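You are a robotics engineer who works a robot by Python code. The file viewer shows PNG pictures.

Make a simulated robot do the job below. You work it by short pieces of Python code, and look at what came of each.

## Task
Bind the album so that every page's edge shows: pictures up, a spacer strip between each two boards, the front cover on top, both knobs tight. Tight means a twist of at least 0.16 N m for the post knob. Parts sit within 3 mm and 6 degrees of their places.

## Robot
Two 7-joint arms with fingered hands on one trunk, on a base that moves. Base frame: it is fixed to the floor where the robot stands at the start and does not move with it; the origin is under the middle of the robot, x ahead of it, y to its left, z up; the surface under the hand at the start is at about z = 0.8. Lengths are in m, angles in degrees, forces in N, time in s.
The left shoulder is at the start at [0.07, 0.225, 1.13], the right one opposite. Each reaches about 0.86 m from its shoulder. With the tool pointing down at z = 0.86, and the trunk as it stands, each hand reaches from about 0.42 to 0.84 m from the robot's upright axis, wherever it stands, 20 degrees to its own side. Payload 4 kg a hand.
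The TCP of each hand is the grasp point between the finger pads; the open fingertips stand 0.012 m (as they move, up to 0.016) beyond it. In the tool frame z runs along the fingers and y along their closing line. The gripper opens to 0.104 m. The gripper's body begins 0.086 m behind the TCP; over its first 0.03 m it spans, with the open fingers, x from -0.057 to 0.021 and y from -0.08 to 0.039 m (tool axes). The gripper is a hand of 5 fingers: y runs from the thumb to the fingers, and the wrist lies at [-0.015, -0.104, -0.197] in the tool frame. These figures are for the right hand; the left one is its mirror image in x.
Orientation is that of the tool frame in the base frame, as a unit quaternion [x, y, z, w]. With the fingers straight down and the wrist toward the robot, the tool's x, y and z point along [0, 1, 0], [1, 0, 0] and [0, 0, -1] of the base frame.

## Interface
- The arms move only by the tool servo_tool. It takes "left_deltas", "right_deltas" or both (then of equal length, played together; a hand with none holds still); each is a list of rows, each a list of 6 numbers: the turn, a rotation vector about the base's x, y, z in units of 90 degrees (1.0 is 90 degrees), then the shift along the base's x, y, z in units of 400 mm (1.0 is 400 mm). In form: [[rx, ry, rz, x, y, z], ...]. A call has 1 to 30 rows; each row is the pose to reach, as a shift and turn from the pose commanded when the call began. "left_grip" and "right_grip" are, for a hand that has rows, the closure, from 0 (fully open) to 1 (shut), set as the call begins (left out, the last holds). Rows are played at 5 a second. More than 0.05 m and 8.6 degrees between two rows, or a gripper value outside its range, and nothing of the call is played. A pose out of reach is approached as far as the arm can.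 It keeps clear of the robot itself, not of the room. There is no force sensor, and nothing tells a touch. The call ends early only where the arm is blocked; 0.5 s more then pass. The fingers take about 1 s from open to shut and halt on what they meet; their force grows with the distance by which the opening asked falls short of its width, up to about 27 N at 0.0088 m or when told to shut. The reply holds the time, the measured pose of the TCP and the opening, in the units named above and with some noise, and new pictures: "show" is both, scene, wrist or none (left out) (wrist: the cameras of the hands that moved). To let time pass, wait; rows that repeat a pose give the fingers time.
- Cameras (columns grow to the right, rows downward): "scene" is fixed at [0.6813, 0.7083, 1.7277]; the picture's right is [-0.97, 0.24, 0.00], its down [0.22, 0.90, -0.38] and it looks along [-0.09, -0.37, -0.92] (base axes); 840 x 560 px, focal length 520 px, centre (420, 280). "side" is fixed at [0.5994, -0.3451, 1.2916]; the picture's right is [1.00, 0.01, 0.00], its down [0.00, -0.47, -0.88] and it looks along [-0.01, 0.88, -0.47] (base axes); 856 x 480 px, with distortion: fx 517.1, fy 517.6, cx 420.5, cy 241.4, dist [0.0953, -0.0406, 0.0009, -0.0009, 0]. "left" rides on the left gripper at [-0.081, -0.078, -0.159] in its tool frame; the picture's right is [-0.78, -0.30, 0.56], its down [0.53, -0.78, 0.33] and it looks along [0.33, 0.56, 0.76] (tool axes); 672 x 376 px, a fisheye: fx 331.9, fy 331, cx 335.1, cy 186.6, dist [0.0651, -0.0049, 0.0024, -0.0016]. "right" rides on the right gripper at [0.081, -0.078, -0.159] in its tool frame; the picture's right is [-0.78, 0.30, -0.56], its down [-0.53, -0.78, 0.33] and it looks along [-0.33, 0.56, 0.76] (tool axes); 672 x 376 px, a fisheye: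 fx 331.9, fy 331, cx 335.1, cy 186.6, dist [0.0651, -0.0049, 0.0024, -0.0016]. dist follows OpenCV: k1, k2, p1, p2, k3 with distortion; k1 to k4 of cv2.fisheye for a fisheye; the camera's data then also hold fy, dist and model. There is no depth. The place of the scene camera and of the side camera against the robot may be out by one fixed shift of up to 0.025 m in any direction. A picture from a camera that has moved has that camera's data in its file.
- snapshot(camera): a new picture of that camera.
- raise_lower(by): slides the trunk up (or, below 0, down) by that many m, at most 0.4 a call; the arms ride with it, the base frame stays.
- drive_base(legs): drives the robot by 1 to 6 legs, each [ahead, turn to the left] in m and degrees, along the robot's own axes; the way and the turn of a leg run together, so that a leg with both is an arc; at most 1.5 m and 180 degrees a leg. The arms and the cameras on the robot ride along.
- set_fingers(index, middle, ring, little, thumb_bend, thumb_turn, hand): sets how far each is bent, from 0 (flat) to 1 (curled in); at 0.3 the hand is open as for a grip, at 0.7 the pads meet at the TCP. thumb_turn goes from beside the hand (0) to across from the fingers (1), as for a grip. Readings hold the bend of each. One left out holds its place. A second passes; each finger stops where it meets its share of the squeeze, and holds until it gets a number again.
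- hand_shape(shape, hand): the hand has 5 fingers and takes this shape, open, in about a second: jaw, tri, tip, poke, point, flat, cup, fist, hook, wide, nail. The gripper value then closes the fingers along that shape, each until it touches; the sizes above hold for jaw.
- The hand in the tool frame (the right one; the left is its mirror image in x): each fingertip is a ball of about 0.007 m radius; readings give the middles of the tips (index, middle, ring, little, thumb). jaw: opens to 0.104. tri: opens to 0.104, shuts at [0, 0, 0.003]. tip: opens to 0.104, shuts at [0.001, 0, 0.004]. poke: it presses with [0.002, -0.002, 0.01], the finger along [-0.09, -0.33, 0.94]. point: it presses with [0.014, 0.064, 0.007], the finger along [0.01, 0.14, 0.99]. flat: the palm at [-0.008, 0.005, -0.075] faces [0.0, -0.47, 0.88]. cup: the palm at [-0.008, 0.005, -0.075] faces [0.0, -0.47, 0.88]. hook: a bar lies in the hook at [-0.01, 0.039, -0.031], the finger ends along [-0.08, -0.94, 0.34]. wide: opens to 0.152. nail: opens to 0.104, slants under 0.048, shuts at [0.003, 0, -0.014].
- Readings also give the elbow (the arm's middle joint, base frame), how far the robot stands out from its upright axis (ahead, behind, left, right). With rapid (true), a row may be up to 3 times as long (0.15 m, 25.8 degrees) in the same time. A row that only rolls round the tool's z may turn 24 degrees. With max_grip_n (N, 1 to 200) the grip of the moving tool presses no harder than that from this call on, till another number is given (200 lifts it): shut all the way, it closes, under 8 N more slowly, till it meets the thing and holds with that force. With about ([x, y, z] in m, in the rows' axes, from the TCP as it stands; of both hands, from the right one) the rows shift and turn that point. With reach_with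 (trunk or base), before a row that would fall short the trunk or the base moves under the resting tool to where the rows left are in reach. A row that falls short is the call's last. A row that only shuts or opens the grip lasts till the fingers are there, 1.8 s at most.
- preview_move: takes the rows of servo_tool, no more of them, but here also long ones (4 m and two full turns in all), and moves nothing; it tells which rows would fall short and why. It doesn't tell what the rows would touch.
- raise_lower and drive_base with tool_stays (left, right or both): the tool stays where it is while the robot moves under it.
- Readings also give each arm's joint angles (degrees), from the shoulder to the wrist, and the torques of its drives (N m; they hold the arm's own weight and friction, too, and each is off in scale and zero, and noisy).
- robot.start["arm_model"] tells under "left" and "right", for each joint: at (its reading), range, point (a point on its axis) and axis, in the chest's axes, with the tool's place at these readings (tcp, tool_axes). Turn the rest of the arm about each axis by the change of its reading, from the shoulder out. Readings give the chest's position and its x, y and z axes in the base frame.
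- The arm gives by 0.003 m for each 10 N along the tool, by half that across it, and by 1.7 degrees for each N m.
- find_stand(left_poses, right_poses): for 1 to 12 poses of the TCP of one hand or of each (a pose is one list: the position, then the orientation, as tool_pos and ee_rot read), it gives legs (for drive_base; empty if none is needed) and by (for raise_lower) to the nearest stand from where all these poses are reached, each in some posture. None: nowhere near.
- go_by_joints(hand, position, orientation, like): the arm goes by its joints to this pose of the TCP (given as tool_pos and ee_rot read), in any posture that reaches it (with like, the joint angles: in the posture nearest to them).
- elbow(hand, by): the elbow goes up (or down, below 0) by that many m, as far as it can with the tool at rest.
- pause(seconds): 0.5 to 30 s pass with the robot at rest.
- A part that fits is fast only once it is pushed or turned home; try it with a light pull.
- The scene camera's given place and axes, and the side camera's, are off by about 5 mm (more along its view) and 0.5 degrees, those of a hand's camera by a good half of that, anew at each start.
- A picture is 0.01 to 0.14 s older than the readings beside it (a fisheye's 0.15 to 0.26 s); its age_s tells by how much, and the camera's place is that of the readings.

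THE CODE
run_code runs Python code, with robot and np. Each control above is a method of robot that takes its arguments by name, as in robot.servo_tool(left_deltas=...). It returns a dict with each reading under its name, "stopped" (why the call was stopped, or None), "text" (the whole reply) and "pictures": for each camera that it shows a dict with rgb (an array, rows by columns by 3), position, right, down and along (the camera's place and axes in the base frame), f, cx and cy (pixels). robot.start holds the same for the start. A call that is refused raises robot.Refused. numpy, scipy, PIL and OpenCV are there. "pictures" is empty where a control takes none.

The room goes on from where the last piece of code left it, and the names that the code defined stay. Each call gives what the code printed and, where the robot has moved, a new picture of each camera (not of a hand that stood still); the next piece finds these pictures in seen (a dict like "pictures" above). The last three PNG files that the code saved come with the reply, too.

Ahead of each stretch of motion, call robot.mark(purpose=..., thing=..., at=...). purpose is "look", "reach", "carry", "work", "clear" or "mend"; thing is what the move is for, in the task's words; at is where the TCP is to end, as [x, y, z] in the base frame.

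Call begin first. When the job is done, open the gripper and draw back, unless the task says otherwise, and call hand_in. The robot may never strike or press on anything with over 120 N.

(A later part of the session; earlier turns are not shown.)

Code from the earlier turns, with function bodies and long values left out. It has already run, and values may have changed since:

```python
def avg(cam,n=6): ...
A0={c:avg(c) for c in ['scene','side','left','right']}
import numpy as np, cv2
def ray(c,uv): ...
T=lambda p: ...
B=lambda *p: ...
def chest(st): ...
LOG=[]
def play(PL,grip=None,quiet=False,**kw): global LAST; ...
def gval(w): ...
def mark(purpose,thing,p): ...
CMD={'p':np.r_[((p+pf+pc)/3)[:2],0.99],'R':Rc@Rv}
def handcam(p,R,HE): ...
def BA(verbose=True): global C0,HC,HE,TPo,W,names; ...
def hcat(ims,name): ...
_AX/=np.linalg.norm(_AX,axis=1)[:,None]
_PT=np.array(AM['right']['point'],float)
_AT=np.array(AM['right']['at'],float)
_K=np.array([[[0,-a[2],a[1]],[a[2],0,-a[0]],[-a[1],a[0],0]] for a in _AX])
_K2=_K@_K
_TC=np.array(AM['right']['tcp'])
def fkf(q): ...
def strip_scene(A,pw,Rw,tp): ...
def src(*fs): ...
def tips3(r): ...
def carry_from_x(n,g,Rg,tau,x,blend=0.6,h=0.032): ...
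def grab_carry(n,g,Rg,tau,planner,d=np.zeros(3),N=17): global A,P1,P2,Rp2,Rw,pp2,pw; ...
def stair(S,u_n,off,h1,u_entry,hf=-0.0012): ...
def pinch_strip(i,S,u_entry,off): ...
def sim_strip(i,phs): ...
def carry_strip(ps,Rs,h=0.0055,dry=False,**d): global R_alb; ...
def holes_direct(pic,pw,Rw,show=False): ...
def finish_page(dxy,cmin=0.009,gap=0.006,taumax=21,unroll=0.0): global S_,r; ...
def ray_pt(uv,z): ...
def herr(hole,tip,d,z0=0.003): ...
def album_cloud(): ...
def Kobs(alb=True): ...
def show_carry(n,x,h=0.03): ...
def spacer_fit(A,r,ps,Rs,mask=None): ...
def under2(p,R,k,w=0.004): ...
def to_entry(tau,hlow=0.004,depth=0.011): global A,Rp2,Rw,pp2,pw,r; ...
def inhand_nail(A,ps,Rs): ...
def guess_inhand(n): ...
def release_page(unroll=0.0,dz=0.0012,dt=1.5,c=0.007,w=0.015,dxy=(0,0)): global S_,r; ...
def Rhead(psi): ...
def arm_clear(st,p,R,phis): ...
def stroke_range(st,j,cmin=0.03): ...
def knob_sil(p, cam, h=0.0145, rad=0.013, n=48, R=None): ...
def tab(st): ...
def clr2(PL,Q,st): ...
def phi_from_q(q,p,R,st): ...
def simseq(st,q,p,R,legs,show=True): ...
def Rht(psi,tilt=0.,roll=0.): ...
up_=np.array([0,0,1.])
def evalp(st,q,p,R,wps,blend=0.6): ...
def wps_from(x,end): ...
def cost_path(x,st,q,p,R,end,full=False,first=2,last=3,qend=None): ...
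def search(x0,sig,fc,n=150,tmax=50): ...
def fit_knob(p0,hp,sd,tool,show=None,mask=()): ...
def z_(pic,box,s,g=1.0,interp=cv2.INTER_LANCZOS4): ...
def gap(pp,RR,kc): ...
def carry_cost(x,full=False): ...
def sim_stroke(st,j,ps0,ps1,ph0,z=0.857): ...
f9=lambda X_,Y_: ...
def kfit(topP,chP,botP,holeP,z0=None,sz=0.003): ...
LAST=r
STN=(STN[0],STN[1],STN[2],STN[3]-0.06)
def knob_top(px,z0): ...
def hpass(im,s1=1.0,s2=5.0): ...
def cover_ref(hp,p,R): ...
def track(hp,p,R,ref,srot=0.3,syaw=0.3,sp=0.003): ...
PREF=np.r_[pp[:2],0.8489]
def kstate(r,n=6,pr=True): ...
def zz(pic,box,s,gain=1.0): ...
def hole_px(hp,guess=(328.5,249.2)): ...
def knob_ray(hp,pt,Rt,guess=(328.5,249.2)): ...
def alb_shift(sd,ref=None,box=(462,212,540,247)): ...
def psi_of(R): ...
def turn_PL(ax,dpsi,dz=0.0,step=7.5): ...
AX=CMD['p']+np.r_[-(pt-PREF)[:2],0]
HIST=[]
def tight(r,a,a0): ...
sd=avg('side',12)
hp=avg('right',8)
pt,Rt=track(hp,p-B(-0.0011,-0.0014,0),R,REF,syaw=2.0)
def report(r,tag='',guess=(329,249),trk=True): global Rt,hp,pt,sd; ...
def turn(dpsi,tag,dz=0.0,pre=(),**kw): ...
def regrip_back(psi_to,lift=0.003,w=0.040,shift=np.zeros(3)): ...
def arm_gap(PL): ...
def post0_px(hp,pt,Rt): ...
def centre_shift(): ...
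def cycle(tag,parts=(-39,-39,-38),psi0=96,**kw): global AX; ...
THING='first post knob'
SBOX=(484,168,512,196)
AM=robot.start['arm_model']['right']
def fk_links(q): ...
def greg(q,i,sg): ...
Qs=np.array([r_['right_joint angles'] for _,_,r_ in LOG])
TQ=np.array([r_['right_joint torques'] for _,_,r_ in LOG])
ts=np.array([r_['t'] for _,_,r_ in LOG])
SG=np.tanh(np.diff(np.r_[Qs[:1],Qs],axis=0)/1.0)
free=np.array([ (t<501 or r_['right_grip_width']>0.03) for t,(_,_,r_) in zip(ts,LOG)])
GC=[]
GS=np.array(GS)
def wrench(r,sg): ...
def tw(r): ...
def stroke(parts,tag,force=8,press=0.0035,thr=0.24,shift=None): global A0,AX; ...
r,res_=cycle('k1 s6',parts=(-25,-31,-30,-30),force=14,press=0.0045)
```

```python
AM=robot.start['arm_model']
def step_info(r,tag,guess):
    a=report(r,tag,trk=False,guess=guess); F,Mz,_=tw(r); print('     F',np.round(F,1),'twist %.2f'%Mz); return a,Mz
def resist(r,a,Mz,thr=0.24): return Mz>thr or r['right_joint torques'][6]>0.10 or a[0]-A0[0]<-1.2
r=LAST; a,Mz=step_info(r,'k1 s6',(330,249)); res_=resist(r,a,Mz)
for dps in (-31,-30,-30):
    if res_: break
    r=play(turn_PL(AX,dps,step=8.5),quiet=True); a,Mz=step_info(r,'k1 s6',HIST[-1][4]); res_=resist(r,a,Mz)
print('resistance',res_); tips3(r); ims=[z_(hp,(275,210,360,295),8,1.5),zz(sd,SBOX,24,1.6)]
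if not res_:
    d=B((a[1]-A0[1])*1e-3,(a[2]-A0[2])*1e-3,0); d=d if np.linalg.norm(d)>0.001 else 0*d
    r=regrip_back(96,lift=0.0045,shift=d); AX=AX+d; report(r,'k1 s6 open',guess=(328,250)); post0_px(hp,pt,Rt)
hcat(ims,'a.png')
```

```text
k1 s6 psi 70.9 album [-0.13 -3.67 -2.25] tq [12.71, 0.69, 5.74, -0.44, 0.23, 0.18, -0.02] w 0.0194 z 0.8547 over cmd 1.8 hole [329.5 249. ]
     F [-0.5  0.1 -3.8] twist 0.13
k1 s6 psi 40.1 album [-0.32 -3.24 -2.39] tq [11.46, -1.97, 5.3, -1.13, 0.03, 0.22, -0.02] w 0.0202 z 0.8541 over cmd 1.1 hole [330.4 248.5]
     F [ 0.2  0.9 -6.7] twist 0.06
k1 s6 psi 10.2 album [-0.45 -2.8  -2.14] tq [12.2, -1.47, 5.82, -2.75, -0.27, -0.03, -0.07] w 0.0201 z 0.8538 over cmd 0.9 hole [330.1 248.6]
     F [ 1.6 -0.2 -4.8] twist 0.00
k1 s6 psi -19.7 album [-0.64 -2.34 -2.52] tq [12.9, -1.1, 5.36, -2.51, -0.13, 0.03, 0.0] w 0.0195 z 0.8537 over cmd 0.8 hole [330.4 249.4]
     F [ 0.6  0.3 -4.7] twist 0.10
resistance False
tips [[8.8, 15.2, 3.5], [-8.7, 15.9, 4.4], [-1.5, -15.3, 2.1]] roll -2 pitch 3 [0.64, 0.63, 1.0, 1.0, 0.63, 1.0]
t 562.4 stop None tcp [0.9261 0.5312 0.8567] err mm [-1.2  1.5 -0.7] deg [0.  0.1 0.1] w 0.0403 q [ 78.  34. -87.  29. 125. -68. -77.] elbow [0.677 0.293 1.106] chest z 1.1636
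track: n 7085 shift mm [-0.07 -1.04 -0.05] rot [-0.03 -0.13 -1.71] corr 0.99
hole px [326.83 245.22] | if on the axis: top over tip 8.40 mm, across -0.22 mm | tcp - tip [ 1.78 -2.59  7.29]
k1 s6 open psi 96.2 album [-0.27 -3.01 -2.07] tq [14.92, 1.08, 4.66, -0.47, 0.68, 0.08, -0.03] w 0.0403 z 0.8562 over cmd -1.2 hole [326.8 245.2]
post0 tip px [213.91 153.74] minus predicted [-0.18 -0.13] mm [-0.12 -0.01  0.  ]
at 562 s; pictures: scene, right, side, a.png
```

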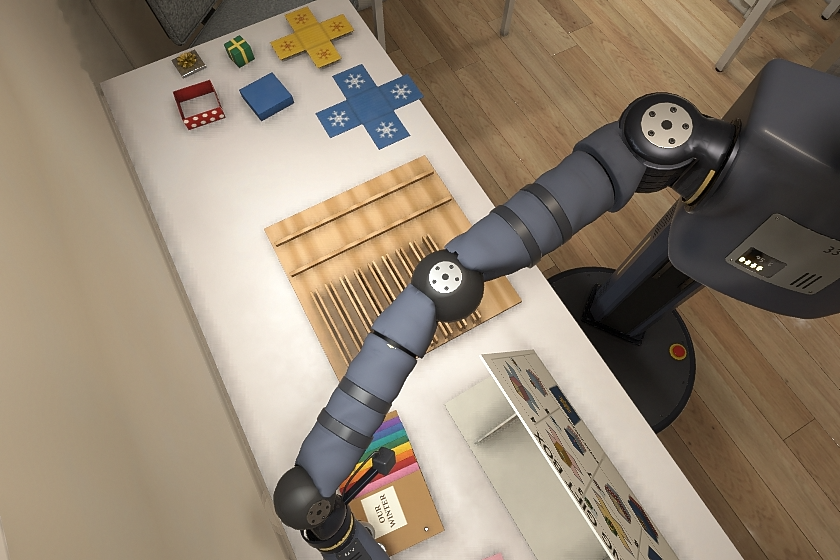

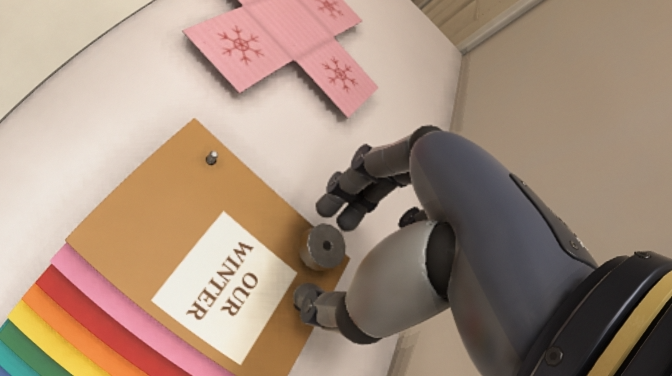

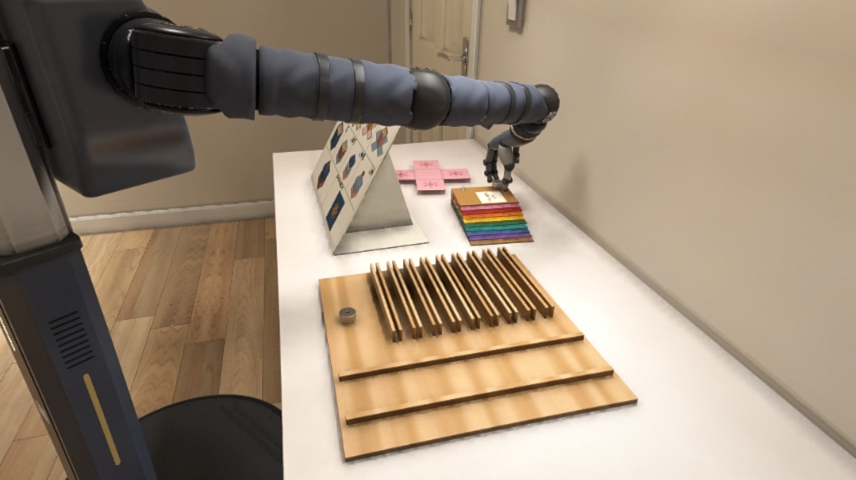

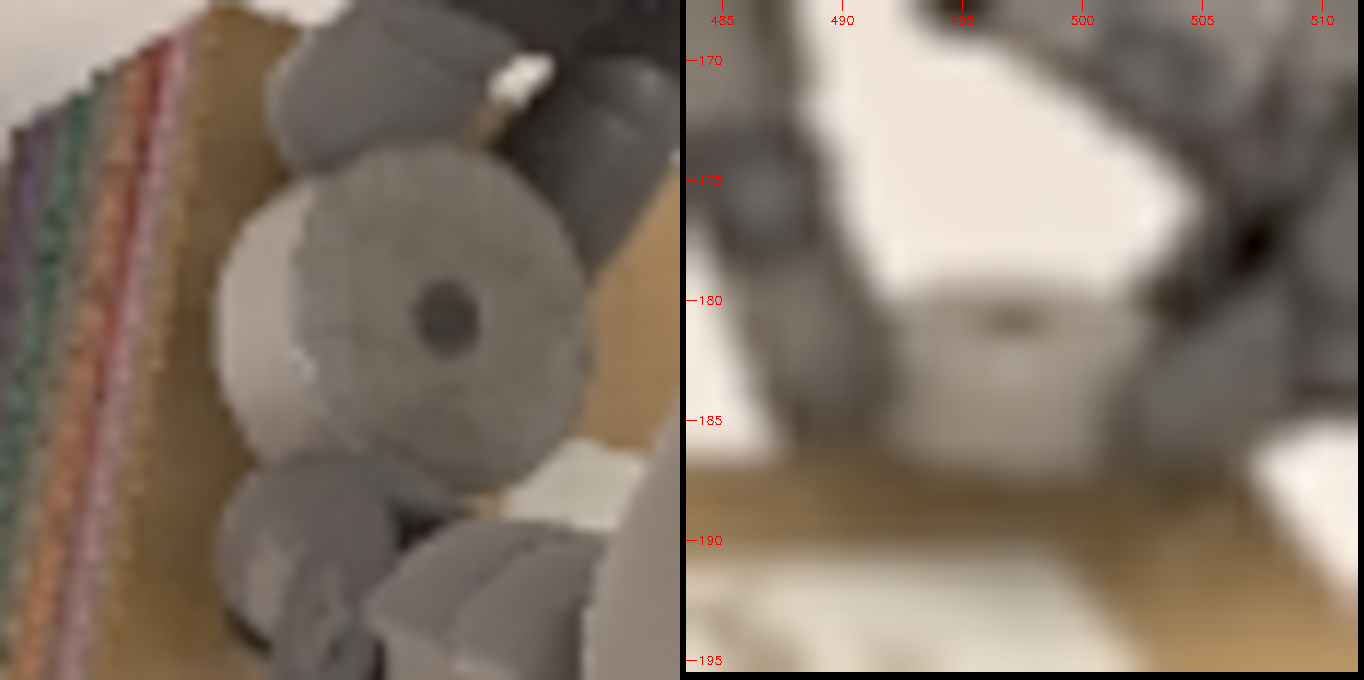

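```python
def regrip_back(psi_to,lift=0.003,w=0.040,shift=np.zeros(3)):
    T_=turn_PL(AX,psi_to-psi_of(CMD['R']),step=8.5); n=len(T_)
    PL=[(CMD['p'],CMD['R'])]+[(a+lift*up_*min(1,(i+1)/2)+shift*(i+1)/n,b) for i,(a,b) in enumerate(T_)]; PL+=[PL[-1]]*2
    g=arm_gap(PL); assert min(x[0] for x in g)>12 and min(x[1] for x in g)>10,g
    return play(PL,grip=gval(w))
def inhand_off(px):
    a=knob_top(px,-0.0036)-knob_top((330.0,248.6),-0.0036); return CMD['R']@a
def cycle(tag,parts=(-29,-29,-29,-29),psi0=96,press=0.0045,dead=0.0012,lift=None,**kw):
    global AX
    sh=centre_shift(); sh=sh if np.linalg.norm(sh)>dead else 0*sh; mark('work',THING,CMD['p']+sh-press*up_)
    r,res_,a=stroke(parts,tag,shift=sh,press=press,**kw); tips3(r); ims=[z_(hp,(275,210,360,295),8,1.5),zz(sd,SBOX,24,1.6)]
    if not res_:
        d=inhand_off(HIST[-1][4]); d[2]=0; d=d if np.linalg.norm(d)>0.0012 else 0*d
        r=regrip_back(psi0,lift=press-0.0002 if lift is None else lift,shift=d); AX=AX+d; report(r,tag+' open',guess=(328,249))
    hcat(ims,'a.png'); return r,res_
r,res_=cycle('k1 s7',force=12)
if not res_: post0_px(hp,pt,Rt)
```

```text
k1 s7 psi 66.9 album [-0.24 -2.71 -1.1 ] tq [12.25, 0.21, 5.83, -0.08, 0.24, 0.35, 0.02] w 0.0182 z 0.8543 over cmd 1.3 hole [328.2 250.4]
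     F [-0.3  1.5 -5. ] twist 0.20
k1 s7 psi 37.9 album [-0.42 -2.26 -1.15] tq [11.45, -3.43, 5.27, -0.33, 0.26, 0.14, 0.02] w 0.0181 z 0.8544 over cmd 1.5 hole [328.2 249.8]
     F [-2.2  1.1 -6.2] twist 0.09
k1 s7 psi 9.2 album [-0.09 -3.52 -0.48] tq [11.49, -2.31, 6.08, -1.2, 0.08, 0.14, -0.07] w 0.0181 z 0.8546 over cmd 1.6 hole [327.8 249.6]
     F [-1.1  0.7 -5.1] twist 0.02
k1 s7 psi -20.0 album [-0.11 -3.54 -0.46] tq [12.59, -1.42, 5.6, -1.98, -0.09, 0.01, -0.06] w 0.0178 z 0.8542 over cmd 1.2 hole [327.5 249.7]
     F [-0.1  0.5 -4.7] twist 0.07
tips [[8.6, 15.3, 3.7], [-9.1, 14.2, 4.0], [0.8, -17.6, 3.1]] roll 4 pitch 1 [0.64, 0.65, 1.0, 1.0, 0.62, 1.0]
t 573.9 stop None tcp [0.9216 0.5348 0.8555] err mm [-3.   1.4 -1.7] deg [ 0.2 -0.   0. ] w 0.0394 q [ 79.  35. -88.  32. 126. -66. -75.] elbow [0.68  0.287 1.107] chest z 1.1625
track: n 7016 shift mm [ 0.22 -0.06  0.89] rot [ 0.1   0.05 -0.02] corr 0.98
hole px [328.17 250.82] | if on the axis: top over tip 8.15 mm, across -0.01 mm | tcp - tip [-0.94 -0.46  7.86]
k1 s7 open psi 95.9 album [ 0.05 -3.53 -0.2 ] tq [15.28, 2.04, 4.81, 0.05, 0.66, 0.23, -0.01] w 0.0394 z 0.8559 over cmd -1.4 hole [328.2 250.8]
post0 tip px [216.71 158.03] minus predicted [-0.5  -0.45] mm [-0.37  0.02  0.  ]
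at 574 s; pictures: scene, right, side, a.png
```

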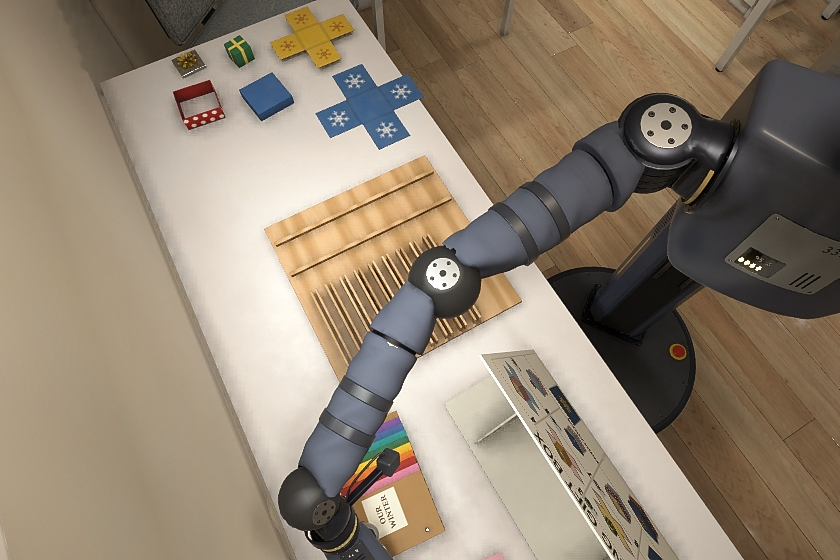

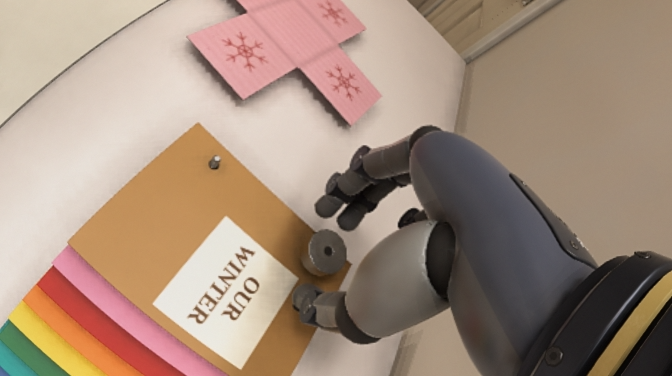

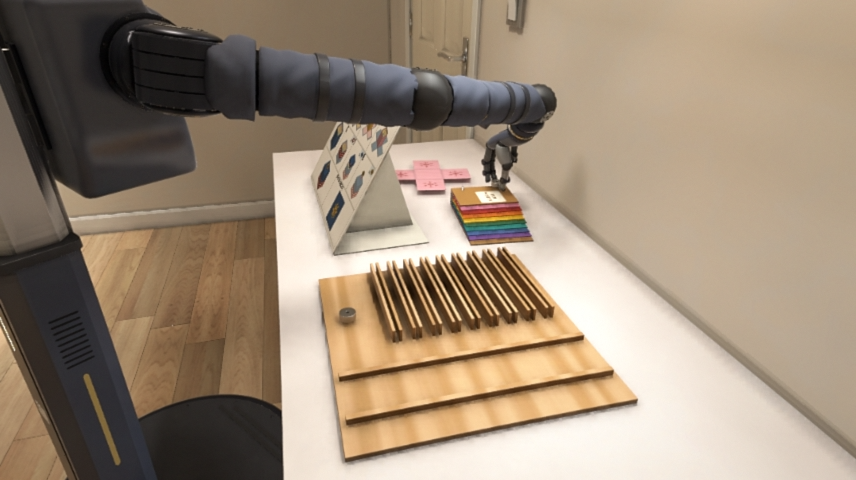

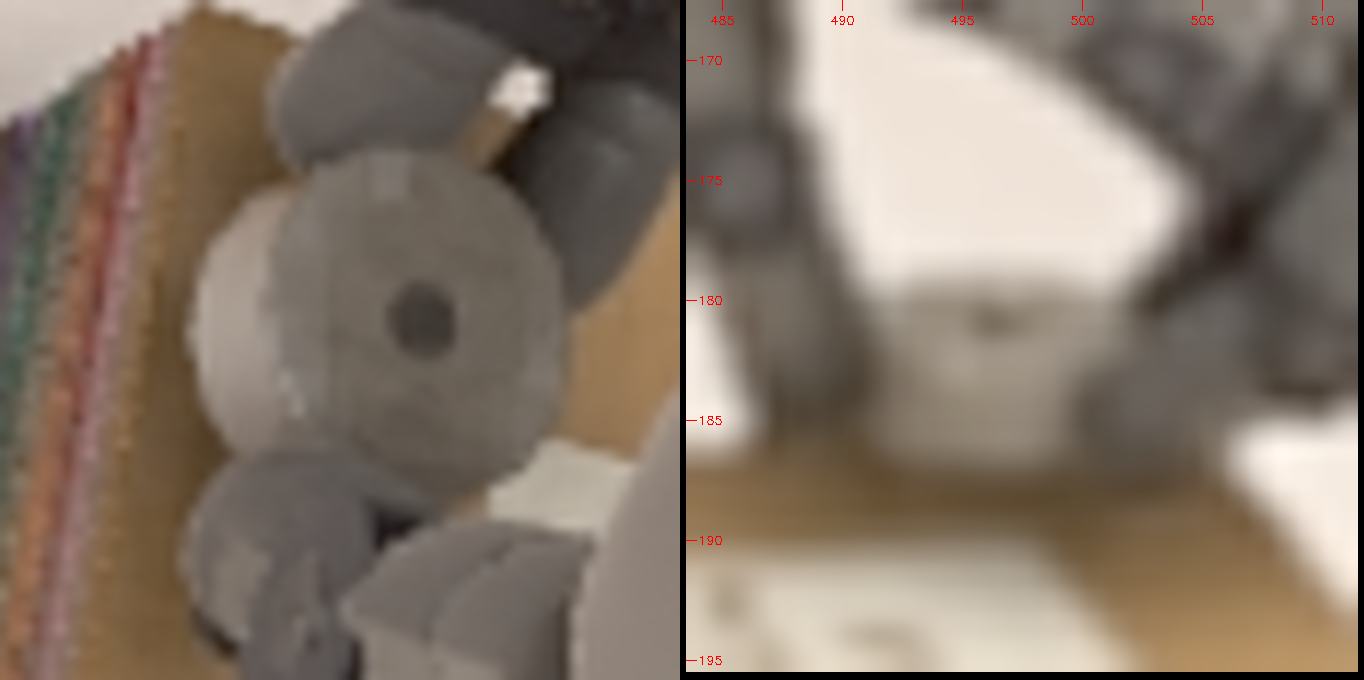

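```python
def top_now():
    px=hole_px(hp,(328,250))+[0.45,0]; c=handcam(pt,Rt,HE); d=ray(c,np.array([px]))[0]; o=c['position']; s=((PREF-o)[:2]@d[:2])/(d[:2]@d[:2]); return (o+s*d)[2]-PREF[2]
def centre_shift():
    dz=(max(top_now()-0.0017,0.0062))-(pt-PREF)[2]; return B(0.0,-0.0005,0)-np.r_[(pt-PREF)[:2],0]+np.clip(dz,-0.002,0.002)*up_
print(T(centre_shift()))
r,res_=cycle('k1 s8',force=12)
if not res_: post0_px(hp,pt,Rt)
```

```text
[ 0.0009 -0.     -0.0014]
k1 s8 psi 66.8 album [-0.07 -3.28 -0.52] tq [11.67, 0.84, 5.05, -1.38, -0.19, 0.39, -0.08] w 0.0144 z 0.8535 over cmd 2.2 hole [329.4 252.4]
     F [ 2.   0.4 -6.6] twist 0.16
k1 s8 psi 38.2 album [-0.29 -2.71 -0.68] tq [11.4, -1.7, 5.77, -2.0, 0.09, 0.06, -0.04] w 0.0144 z 0.8534 over cmd 2.1 hole [329.9 252. ]
     F [ 0.5 -0.1 -5.4] twist -0.01
k1 s8 psi 9.4 album [-0.28 -2.91 -0.74] tq [11.06, -1.94, 5.41, -1.19, 0.15, -0.06, -0.04] w 0.0145 z 0.8536 over cmd 2.2 hole [330.4 252.2]
     F [-1.   0.2 -6.2] twist 0.09
k1 s8 psi -20.1 album [-0.27 -3.13 -0.85] tq [12.66, -2.21, 5.16, -1.31, 0.18, 0.02, -0.05] w 0.0145 z 0.8532 over cmd 1.9 hole [330.5 252.1]
     F [-1.5  0.6 -5.2] twist 0.08
tips [[9.0, 12.6, 5.0], [-9.8, 15.2, 4.4], [-0.4, -18.2, 2.4]] roll -8 pitch 4 [0.65, 0.64, 1.0, 1.0, 0.63, 1.0]
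t 585.3 stop None tcp [0.922  0.5335 0.8537] err mm [-1.6  0.5 -1.9] deg [ 0.1  0.1 -0.2] w 0.0393 q [ 78.  35. -88.  32. 125. -66. -75.] elbow [0.675 0.289 1.109] chest z 1.1651
track: n 6768 shift mm [0.16 1.37 0.62] rot [ 0.11  0.05 -0.1 ] corr 0.98
hole px [333.54 255.74] | if on the axis: top over tip 8.21 mm, across 0.06 mm | tcp - tip [-4.44  1.09  6.02]
k1 s8 open psi 95.7 album [-0.7  -1.   -1.74] tq [15.47, 1.51, 4.75, 0.17, 0.64, 0.25, 0.01] w 0.0393 z 0.8543 over cmd -1.3 hole [333.5 255.7]
post0 tip px [222.3  161.17] minus predicted [-0.01 -1.27] mm [-0.45  0.61  0.  ]
at 585 s; pictures: scene, side, a.png
```

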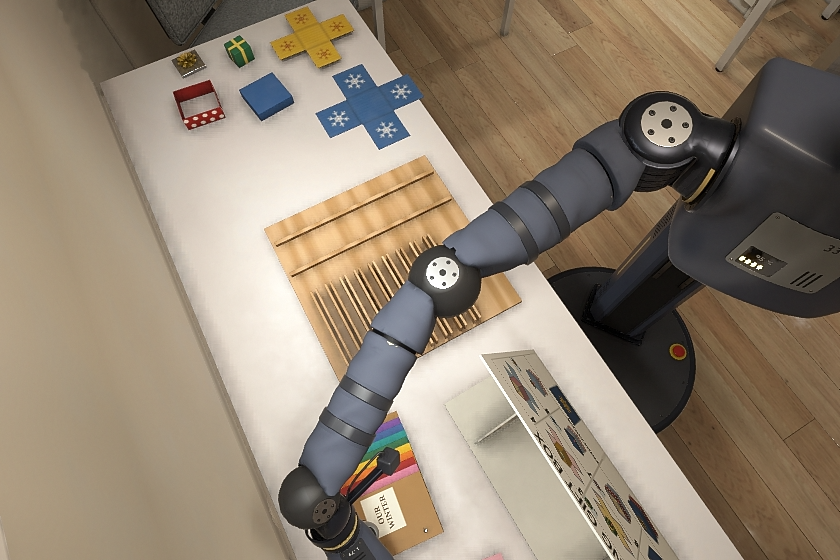

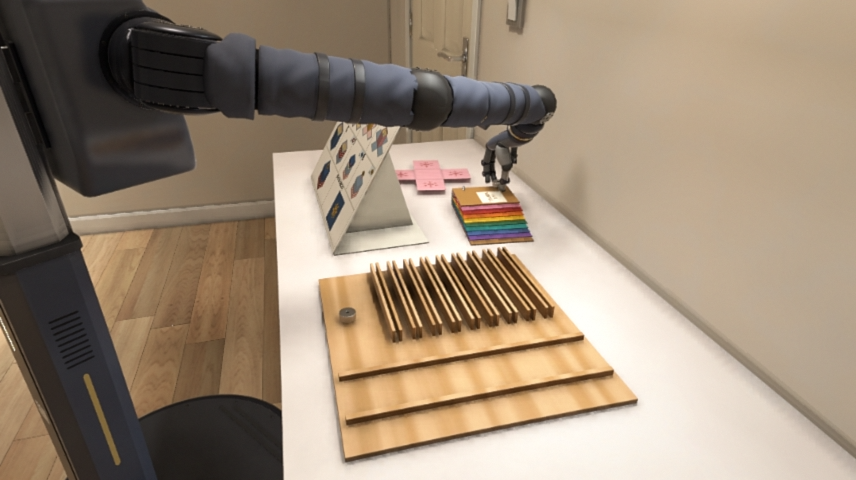

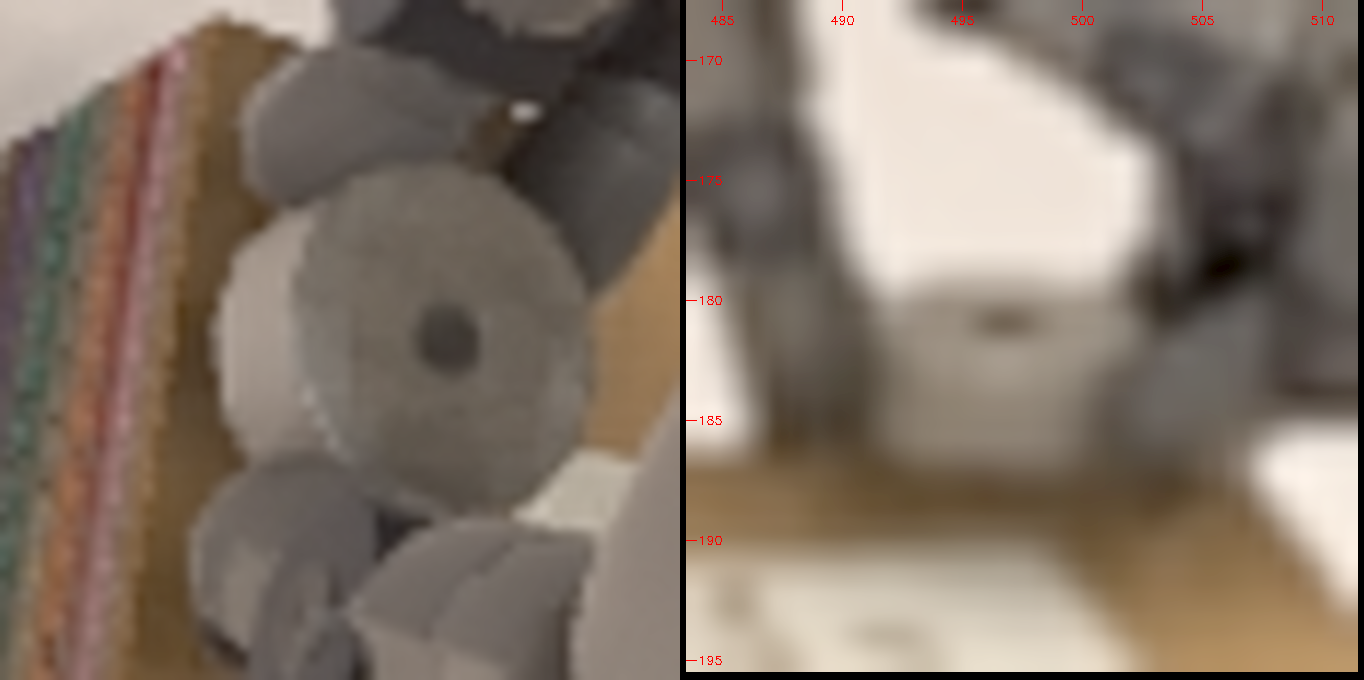

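```python
def cycle(tag,parts=(-29,-29,-29,-29),psi0=96,press=0.004,dead=0.0012,**kw):
    global AX
    sh=centre_shift(); sh=sh if np.linalg.norm(sh)>dead else 0*sh; mark('work',THING,CMD['p']+sh-press*up_)
    r,res_,a=stroke(parts,tag,shift=sh,press=press,**kw); tips3(r); ims=[z_(hp,(275,210,360,295),8,1.5),zz(sd,SBOX,24,1.6)]
    if not res_:
        r=regrip_back(psi0,lift=press); report(r,tag+' open',guess=(328,250))
    hcat(ims,'a.png'); return r,res_
def centre_shift():
    dz=(max(top_now()-0.0014,0.0066))-(pt-PREF)[2]; return 0.85*(B(0.0,-0.0005,0)-np.r_[(pt-PREF)[:2],0])+np.clip(dz,-0.002,0.002)*up_
print(T(centre_shift()))
r,res_=cycle('k1 s9',force=10)
if not res_: post0_px(hp,pt,Rt)
```

```text
[ 0.0038 -0.0013  0.0008]
k1 s9 psi 67.0 album [-0.92 -0.8  -2.38] tq [13.01, 0.6, 6.27, -0.28, 0.28, 0.41, 0.01] w 0.0172 z 0.8544 over cmd 2.0 hole [327.6 250. ]
     F [-0.2  1.  -3.5] twist 0.16
k1 s9 psi 38.2 album [-0.99 -0.81 -2.05] tq [12.06, -3.25, 6.05, -0.65, 0.19, 0.42, 0.03] w 0.0171 z 0.8539 over cmd 1.5 hole [328.2 250.3]
     F [-1.   2.  -5.5] twist 0.07
k1 s9 psi 9.1 album [-0.59 -2.   -0.52] tq [12.11, -1.61, 6.63, -1.26, -0.15, 0.28, -0.03] w 0.0172 z 0.8537 over cmd 1.2 hole [327.1 249.2]
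     F [-0.6  1.  -4.2] twist 0.01
k1 s9 psi -20.0 album [-0.76 -1.52 -0.24] tq [13.25, -1.84, 6.02, -2.38, -0.23, 0.19, 0.01] w 0.0177 z 0.8537 over cmd 1.3 hole [326.9 249.4]
     F [ 0.8  1.4 -4.1] twist 0.11
tips [[7.8, 14.5, 3.7], [-9.1, 12.8, 4.5], [-0.8, -17.9, 3.2]] roll 6 pitch 2 [0.64, 0.65, 1.0, 1.0, 0.62, 1.0]
t 595.9 stop None tcp [0.9257 0.5329 0.8562] err mm [-1.6  1.3 -0.2] deg [ 0.2 -0.   0.1] w 0.041 q [ 78.  33. -85.  27. 123. -68. -77.] elbow [0.676 0.297 1.106] chest z 1.1669
track: n 6905 shift mm [0.67 0.92 0.23] rot [ 0.11  0.04 -0.09] corr 0.98
hole px [331.06 253.65] | if on the axis: top over tip 7.80 mm, across 0.28 mm | tcp - tip [-3.47  0.07  7.33]
k1 s9 open psi 96.2 album [-1.85  3.21 -1.52] tq [15.67, 2.0, 4.13, 0.43, 0.66, 0.24, 0.01] w 0.041 z 0.8560 over cmd -0.4 hole [331.1 253.7]
post0 tip px [223.47 157.63] minus predicted [-0.44 -0.96] mm [-0.53  0.28  0.  ]
at 596 s; pictures: scene, right, side, a.png
```

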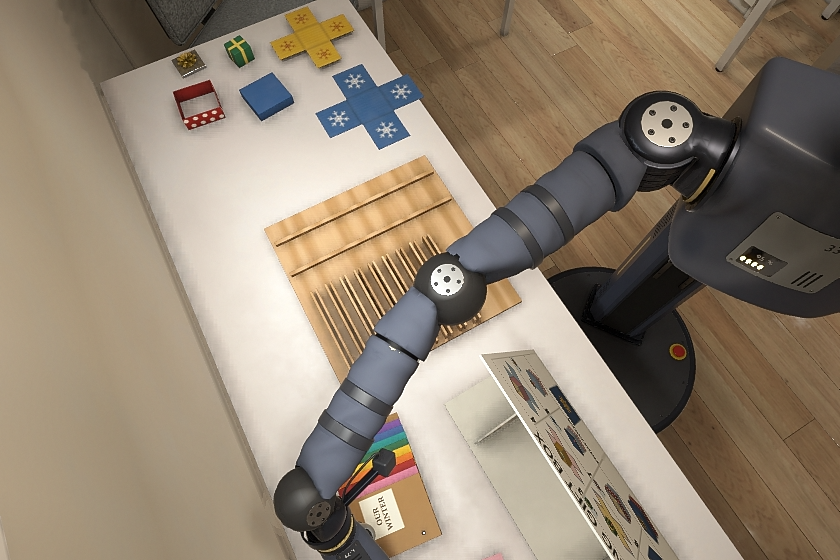

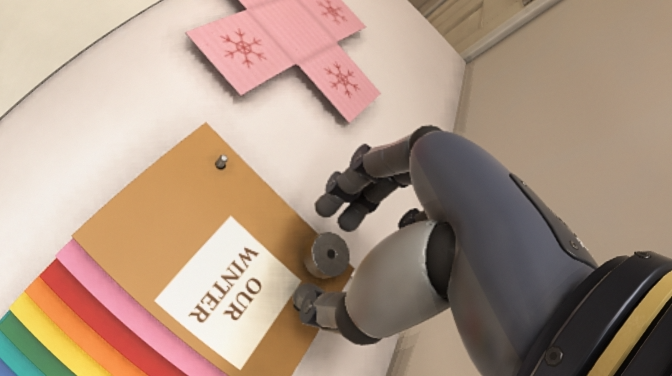

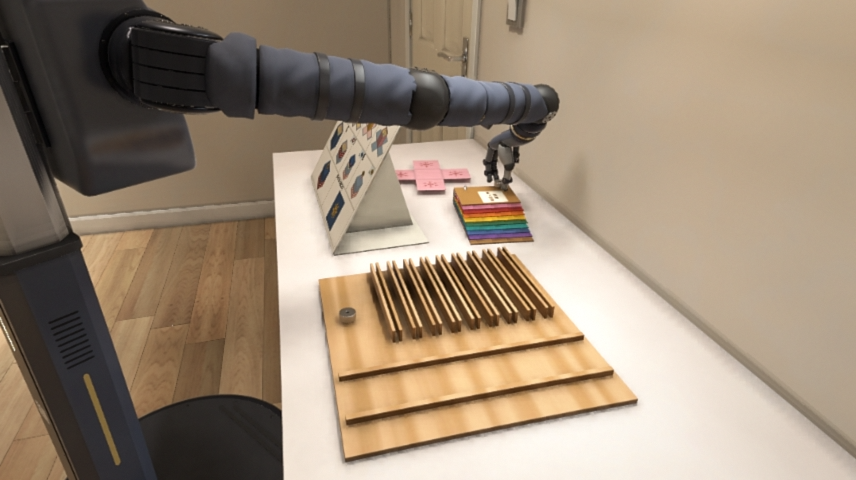

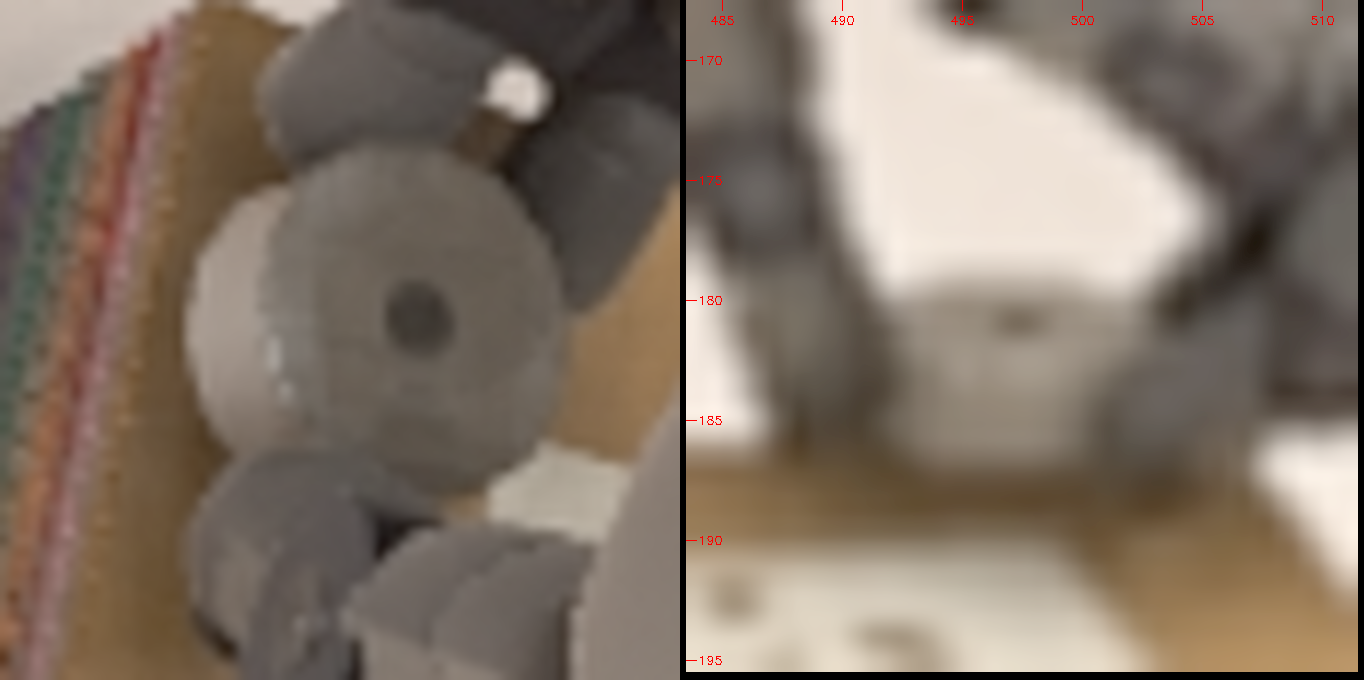

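```python
def centre_shift():
    dz=0.0072-(pt-PREF)[2]; return 0.85*(B(0.0,-0.0005,0)-np.r_[(pt-PREF)[:2],0])+np.clip(dz,-0.002,0.002)*up_
print(T(centre_shift()))
r,res_=cycle('k1 s10',force=10,press=0.0012,psi0=94,parts=(-28,-29,-29,-28))
if not res_: post0_px(hp,pt,Rt)
```

```text
[ 0.0029 -0.0005 -0.0001]
k1 s10 psi 68.0 album [-2.38  4.79 -2.56] tq [13.25, 1.89, 6.28, -0.86, 0.2, 0.15, -0.07] w 0.0195 z 0.8536 over cmd -1.5 hole [331.  251.1]
     F [-0.6 -1.4 -1.9] twist 0.04
k1 s10 psi 39.2 album [-2.56  4.53 -3.12] tq [13.34, -1.67, 7.3, -1.66, 0.13, 0.26, -0.07] w 0.0193 z 0.8543 over cmd -0.8 hole [331.  251.1]
     F [-1.3 -0.5 -1. ] twist -0.06
k1 s10 psi 10.0 album [-3.    3.57 -4.36] tq [14.13, -1.45, 7.08, -2.07, -0.39, 0.19, -0.06] w 0.0188 z 0.8542 over cmd -0.9 hole [331.6 252.3]
     F [-0.1  0.1 -1.3] twist -0.01
k1 s10 psi -18.1 album [-2.87  2.12 -4.2 ] tq [13.28, -0.77, 5.31, -2.39, -0.21, -0.32, -0.07] w 0.018 z 0.8538 over cmd -1.3 hole [331.6 251.5]
     F [-0.5 -1.  -3.3] twist 0.08
tips [[7.8, 14.3, 3.6], [-9.0, 15.8, 4.3], [0.0, -16.6, 3.3]] roll -5 pitch 1 [0.65, 0.63, 1.0, 1.0, 0.63, 1.0]
t 607.8 stop None tcp [0.9293 0.5331 0.8556] err mm [-1.   1.9 -0.7] deg [-0.1  0.   0. ] w 0.0411 q [ 78.  34. -86.  30. 124. -66. -74.] elbow [0.677 0.291 1.106] chest z 1.1626
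track: n 7116 shift mm [ 0.98 -0.82  0.6 ] rot [ 0.1   0.04 -0.1 ] corr 0.98
hole px [325.66 251.  ] | if on the axis: top over tip 7.57 mm, across 0.24 mm | tcp - tip [0.38 0.92 6.93]
k1 s10 open psi 94.0 album [-2.59  1.62 -3.76] tq [15.13, 2.07, 4.43, 0.05, 0.67, 0.24, 0.0] w 0.0411 z 0.8552 over cmd -1.1 hole [325.7 251. ]
post0 tip px [215.14 155.72] minus predicted [-0.44 -1.12] mm [-0.58  0.37  0.  ]
at 608 s; pictures: scene, side, a.png
```

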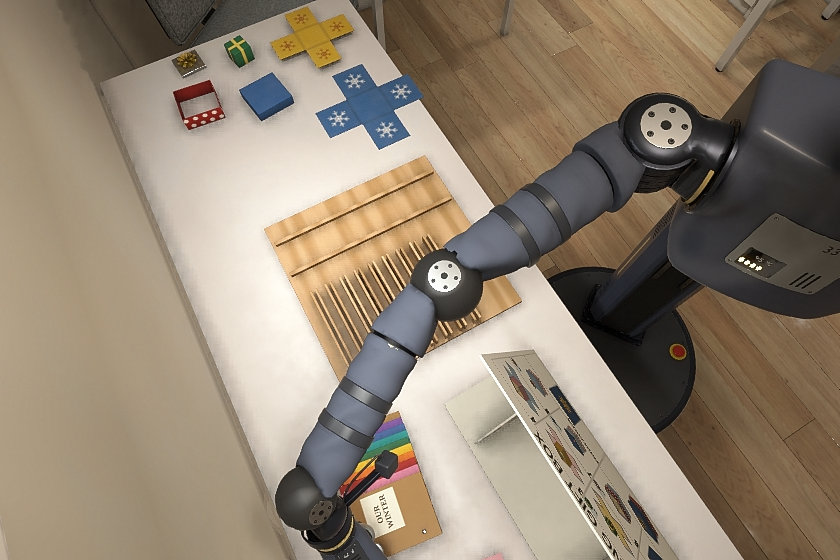

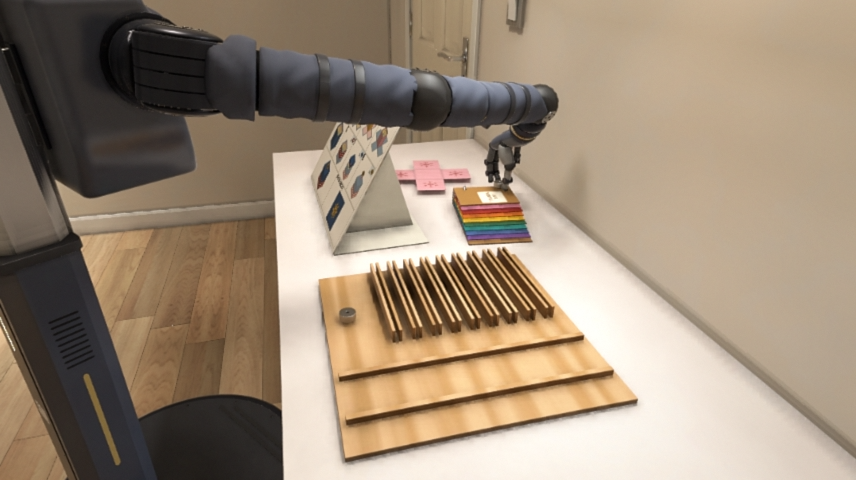

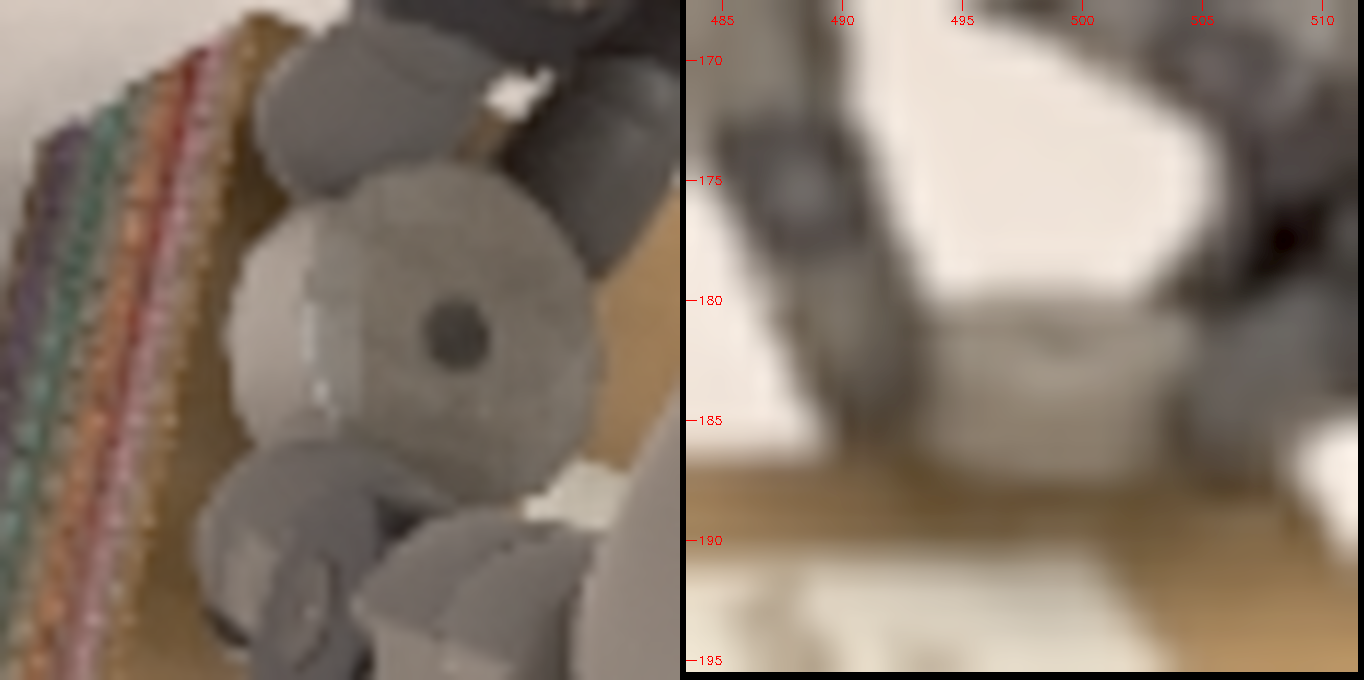

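```python
print(T(centre_shift()))
r,res_=cycle('k1 s11',force=10,press=0.0015,psi0=95,parts=(-28,-29,-29,-28))
if not res_: post0_px(hp,pt,Rt)
```

```text
[-0.0003 -0.0012  0.0003]
k1 s11 psi 66.3 album [-2.73  1.54 -4.39] tq [13.59, 0.74, 6.83, 0.16, 0.45, 0.33, 0.05] w 0.0206 z 0.8548 over cmd -0.3 hole [327.5 250.9]
     F [-1.5  0.7 -1.7] twist 0.16
k1 s11 psi 37.0 album [-2.67  1.32 -3.7 ] tq [14.03, -1.5, 8.07, -1.88, -0.16, 0.54, 0.03] w 0.0189 z 0.8543 over cmd -0.8 hole [326.2 250.7]
     F [-0.6  0.6 -0.2] twist 0.15
k1 s11 psi 8.1 album [-2.26  1.22 -0.92] tq [13.76, -1.93, 7.59, -2.56, -0.33, 0.22, -0.05] w 0.0177 z 0.8550 over cmd -0.0 hole [325.6 249.7]
     F [ 0.5  0.8 -1.2] twist 0.02
k1 s11 psi -19.9 album [-2.44  1.58 -1.25] tq [14.72, -0.76, 6.22, -2.95, -0.5, -0.1, -0.06] w 0.0182 z 0.8545 over cmd -0.6 hole [325.4 249.9]
     F [ 0.6 -0.2 -1.2] twist 0.03
tips [[9.0, 15.8, 3.8], [-9.0, 12.8, 4.1], [0.1, -18.3, 3.1]] roll 9 pitch 1 [0.63, 0.65, 1.0, 1.0, 0.61, 1.0]
t 618.9 stop None tcp [0.9294 0.5309 0.8551] err mm [-0.5  0.9 -1.5] deg [-0.1 -0.1 -0. ] w 0.0412 q [ 78.  34. -86.  28. 124. -67. -76.] elbow [0.675 0.295 1.108] chest z 1.1644
track: n 7066 shift mm [0.98 1.36 0.79] rot [ 0.14  0.03 -0.01] corr 0.98
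hole px [327.47 245.99] | if on the axis: top over tip 7.31 mm, across 0.33 mm | tcp - tip [ 0.59 -2.42  6.93]
k1 s11 open psi 95.0 album [-2.48  1.93 -1.19] tq [15.75, 1.39, 4.29, 0.32, 0.66, 0.24, 0.0] w 0.0412 z 0.8550 over cmd -1.5 hole [327.5 246. ]
post0 tip px [220.18 149.79] minus predicted [-0.34 -1.2 ] mm [-0.59  0.44  0.  ]
at 619 s; pictures: scene, side, a.png
```

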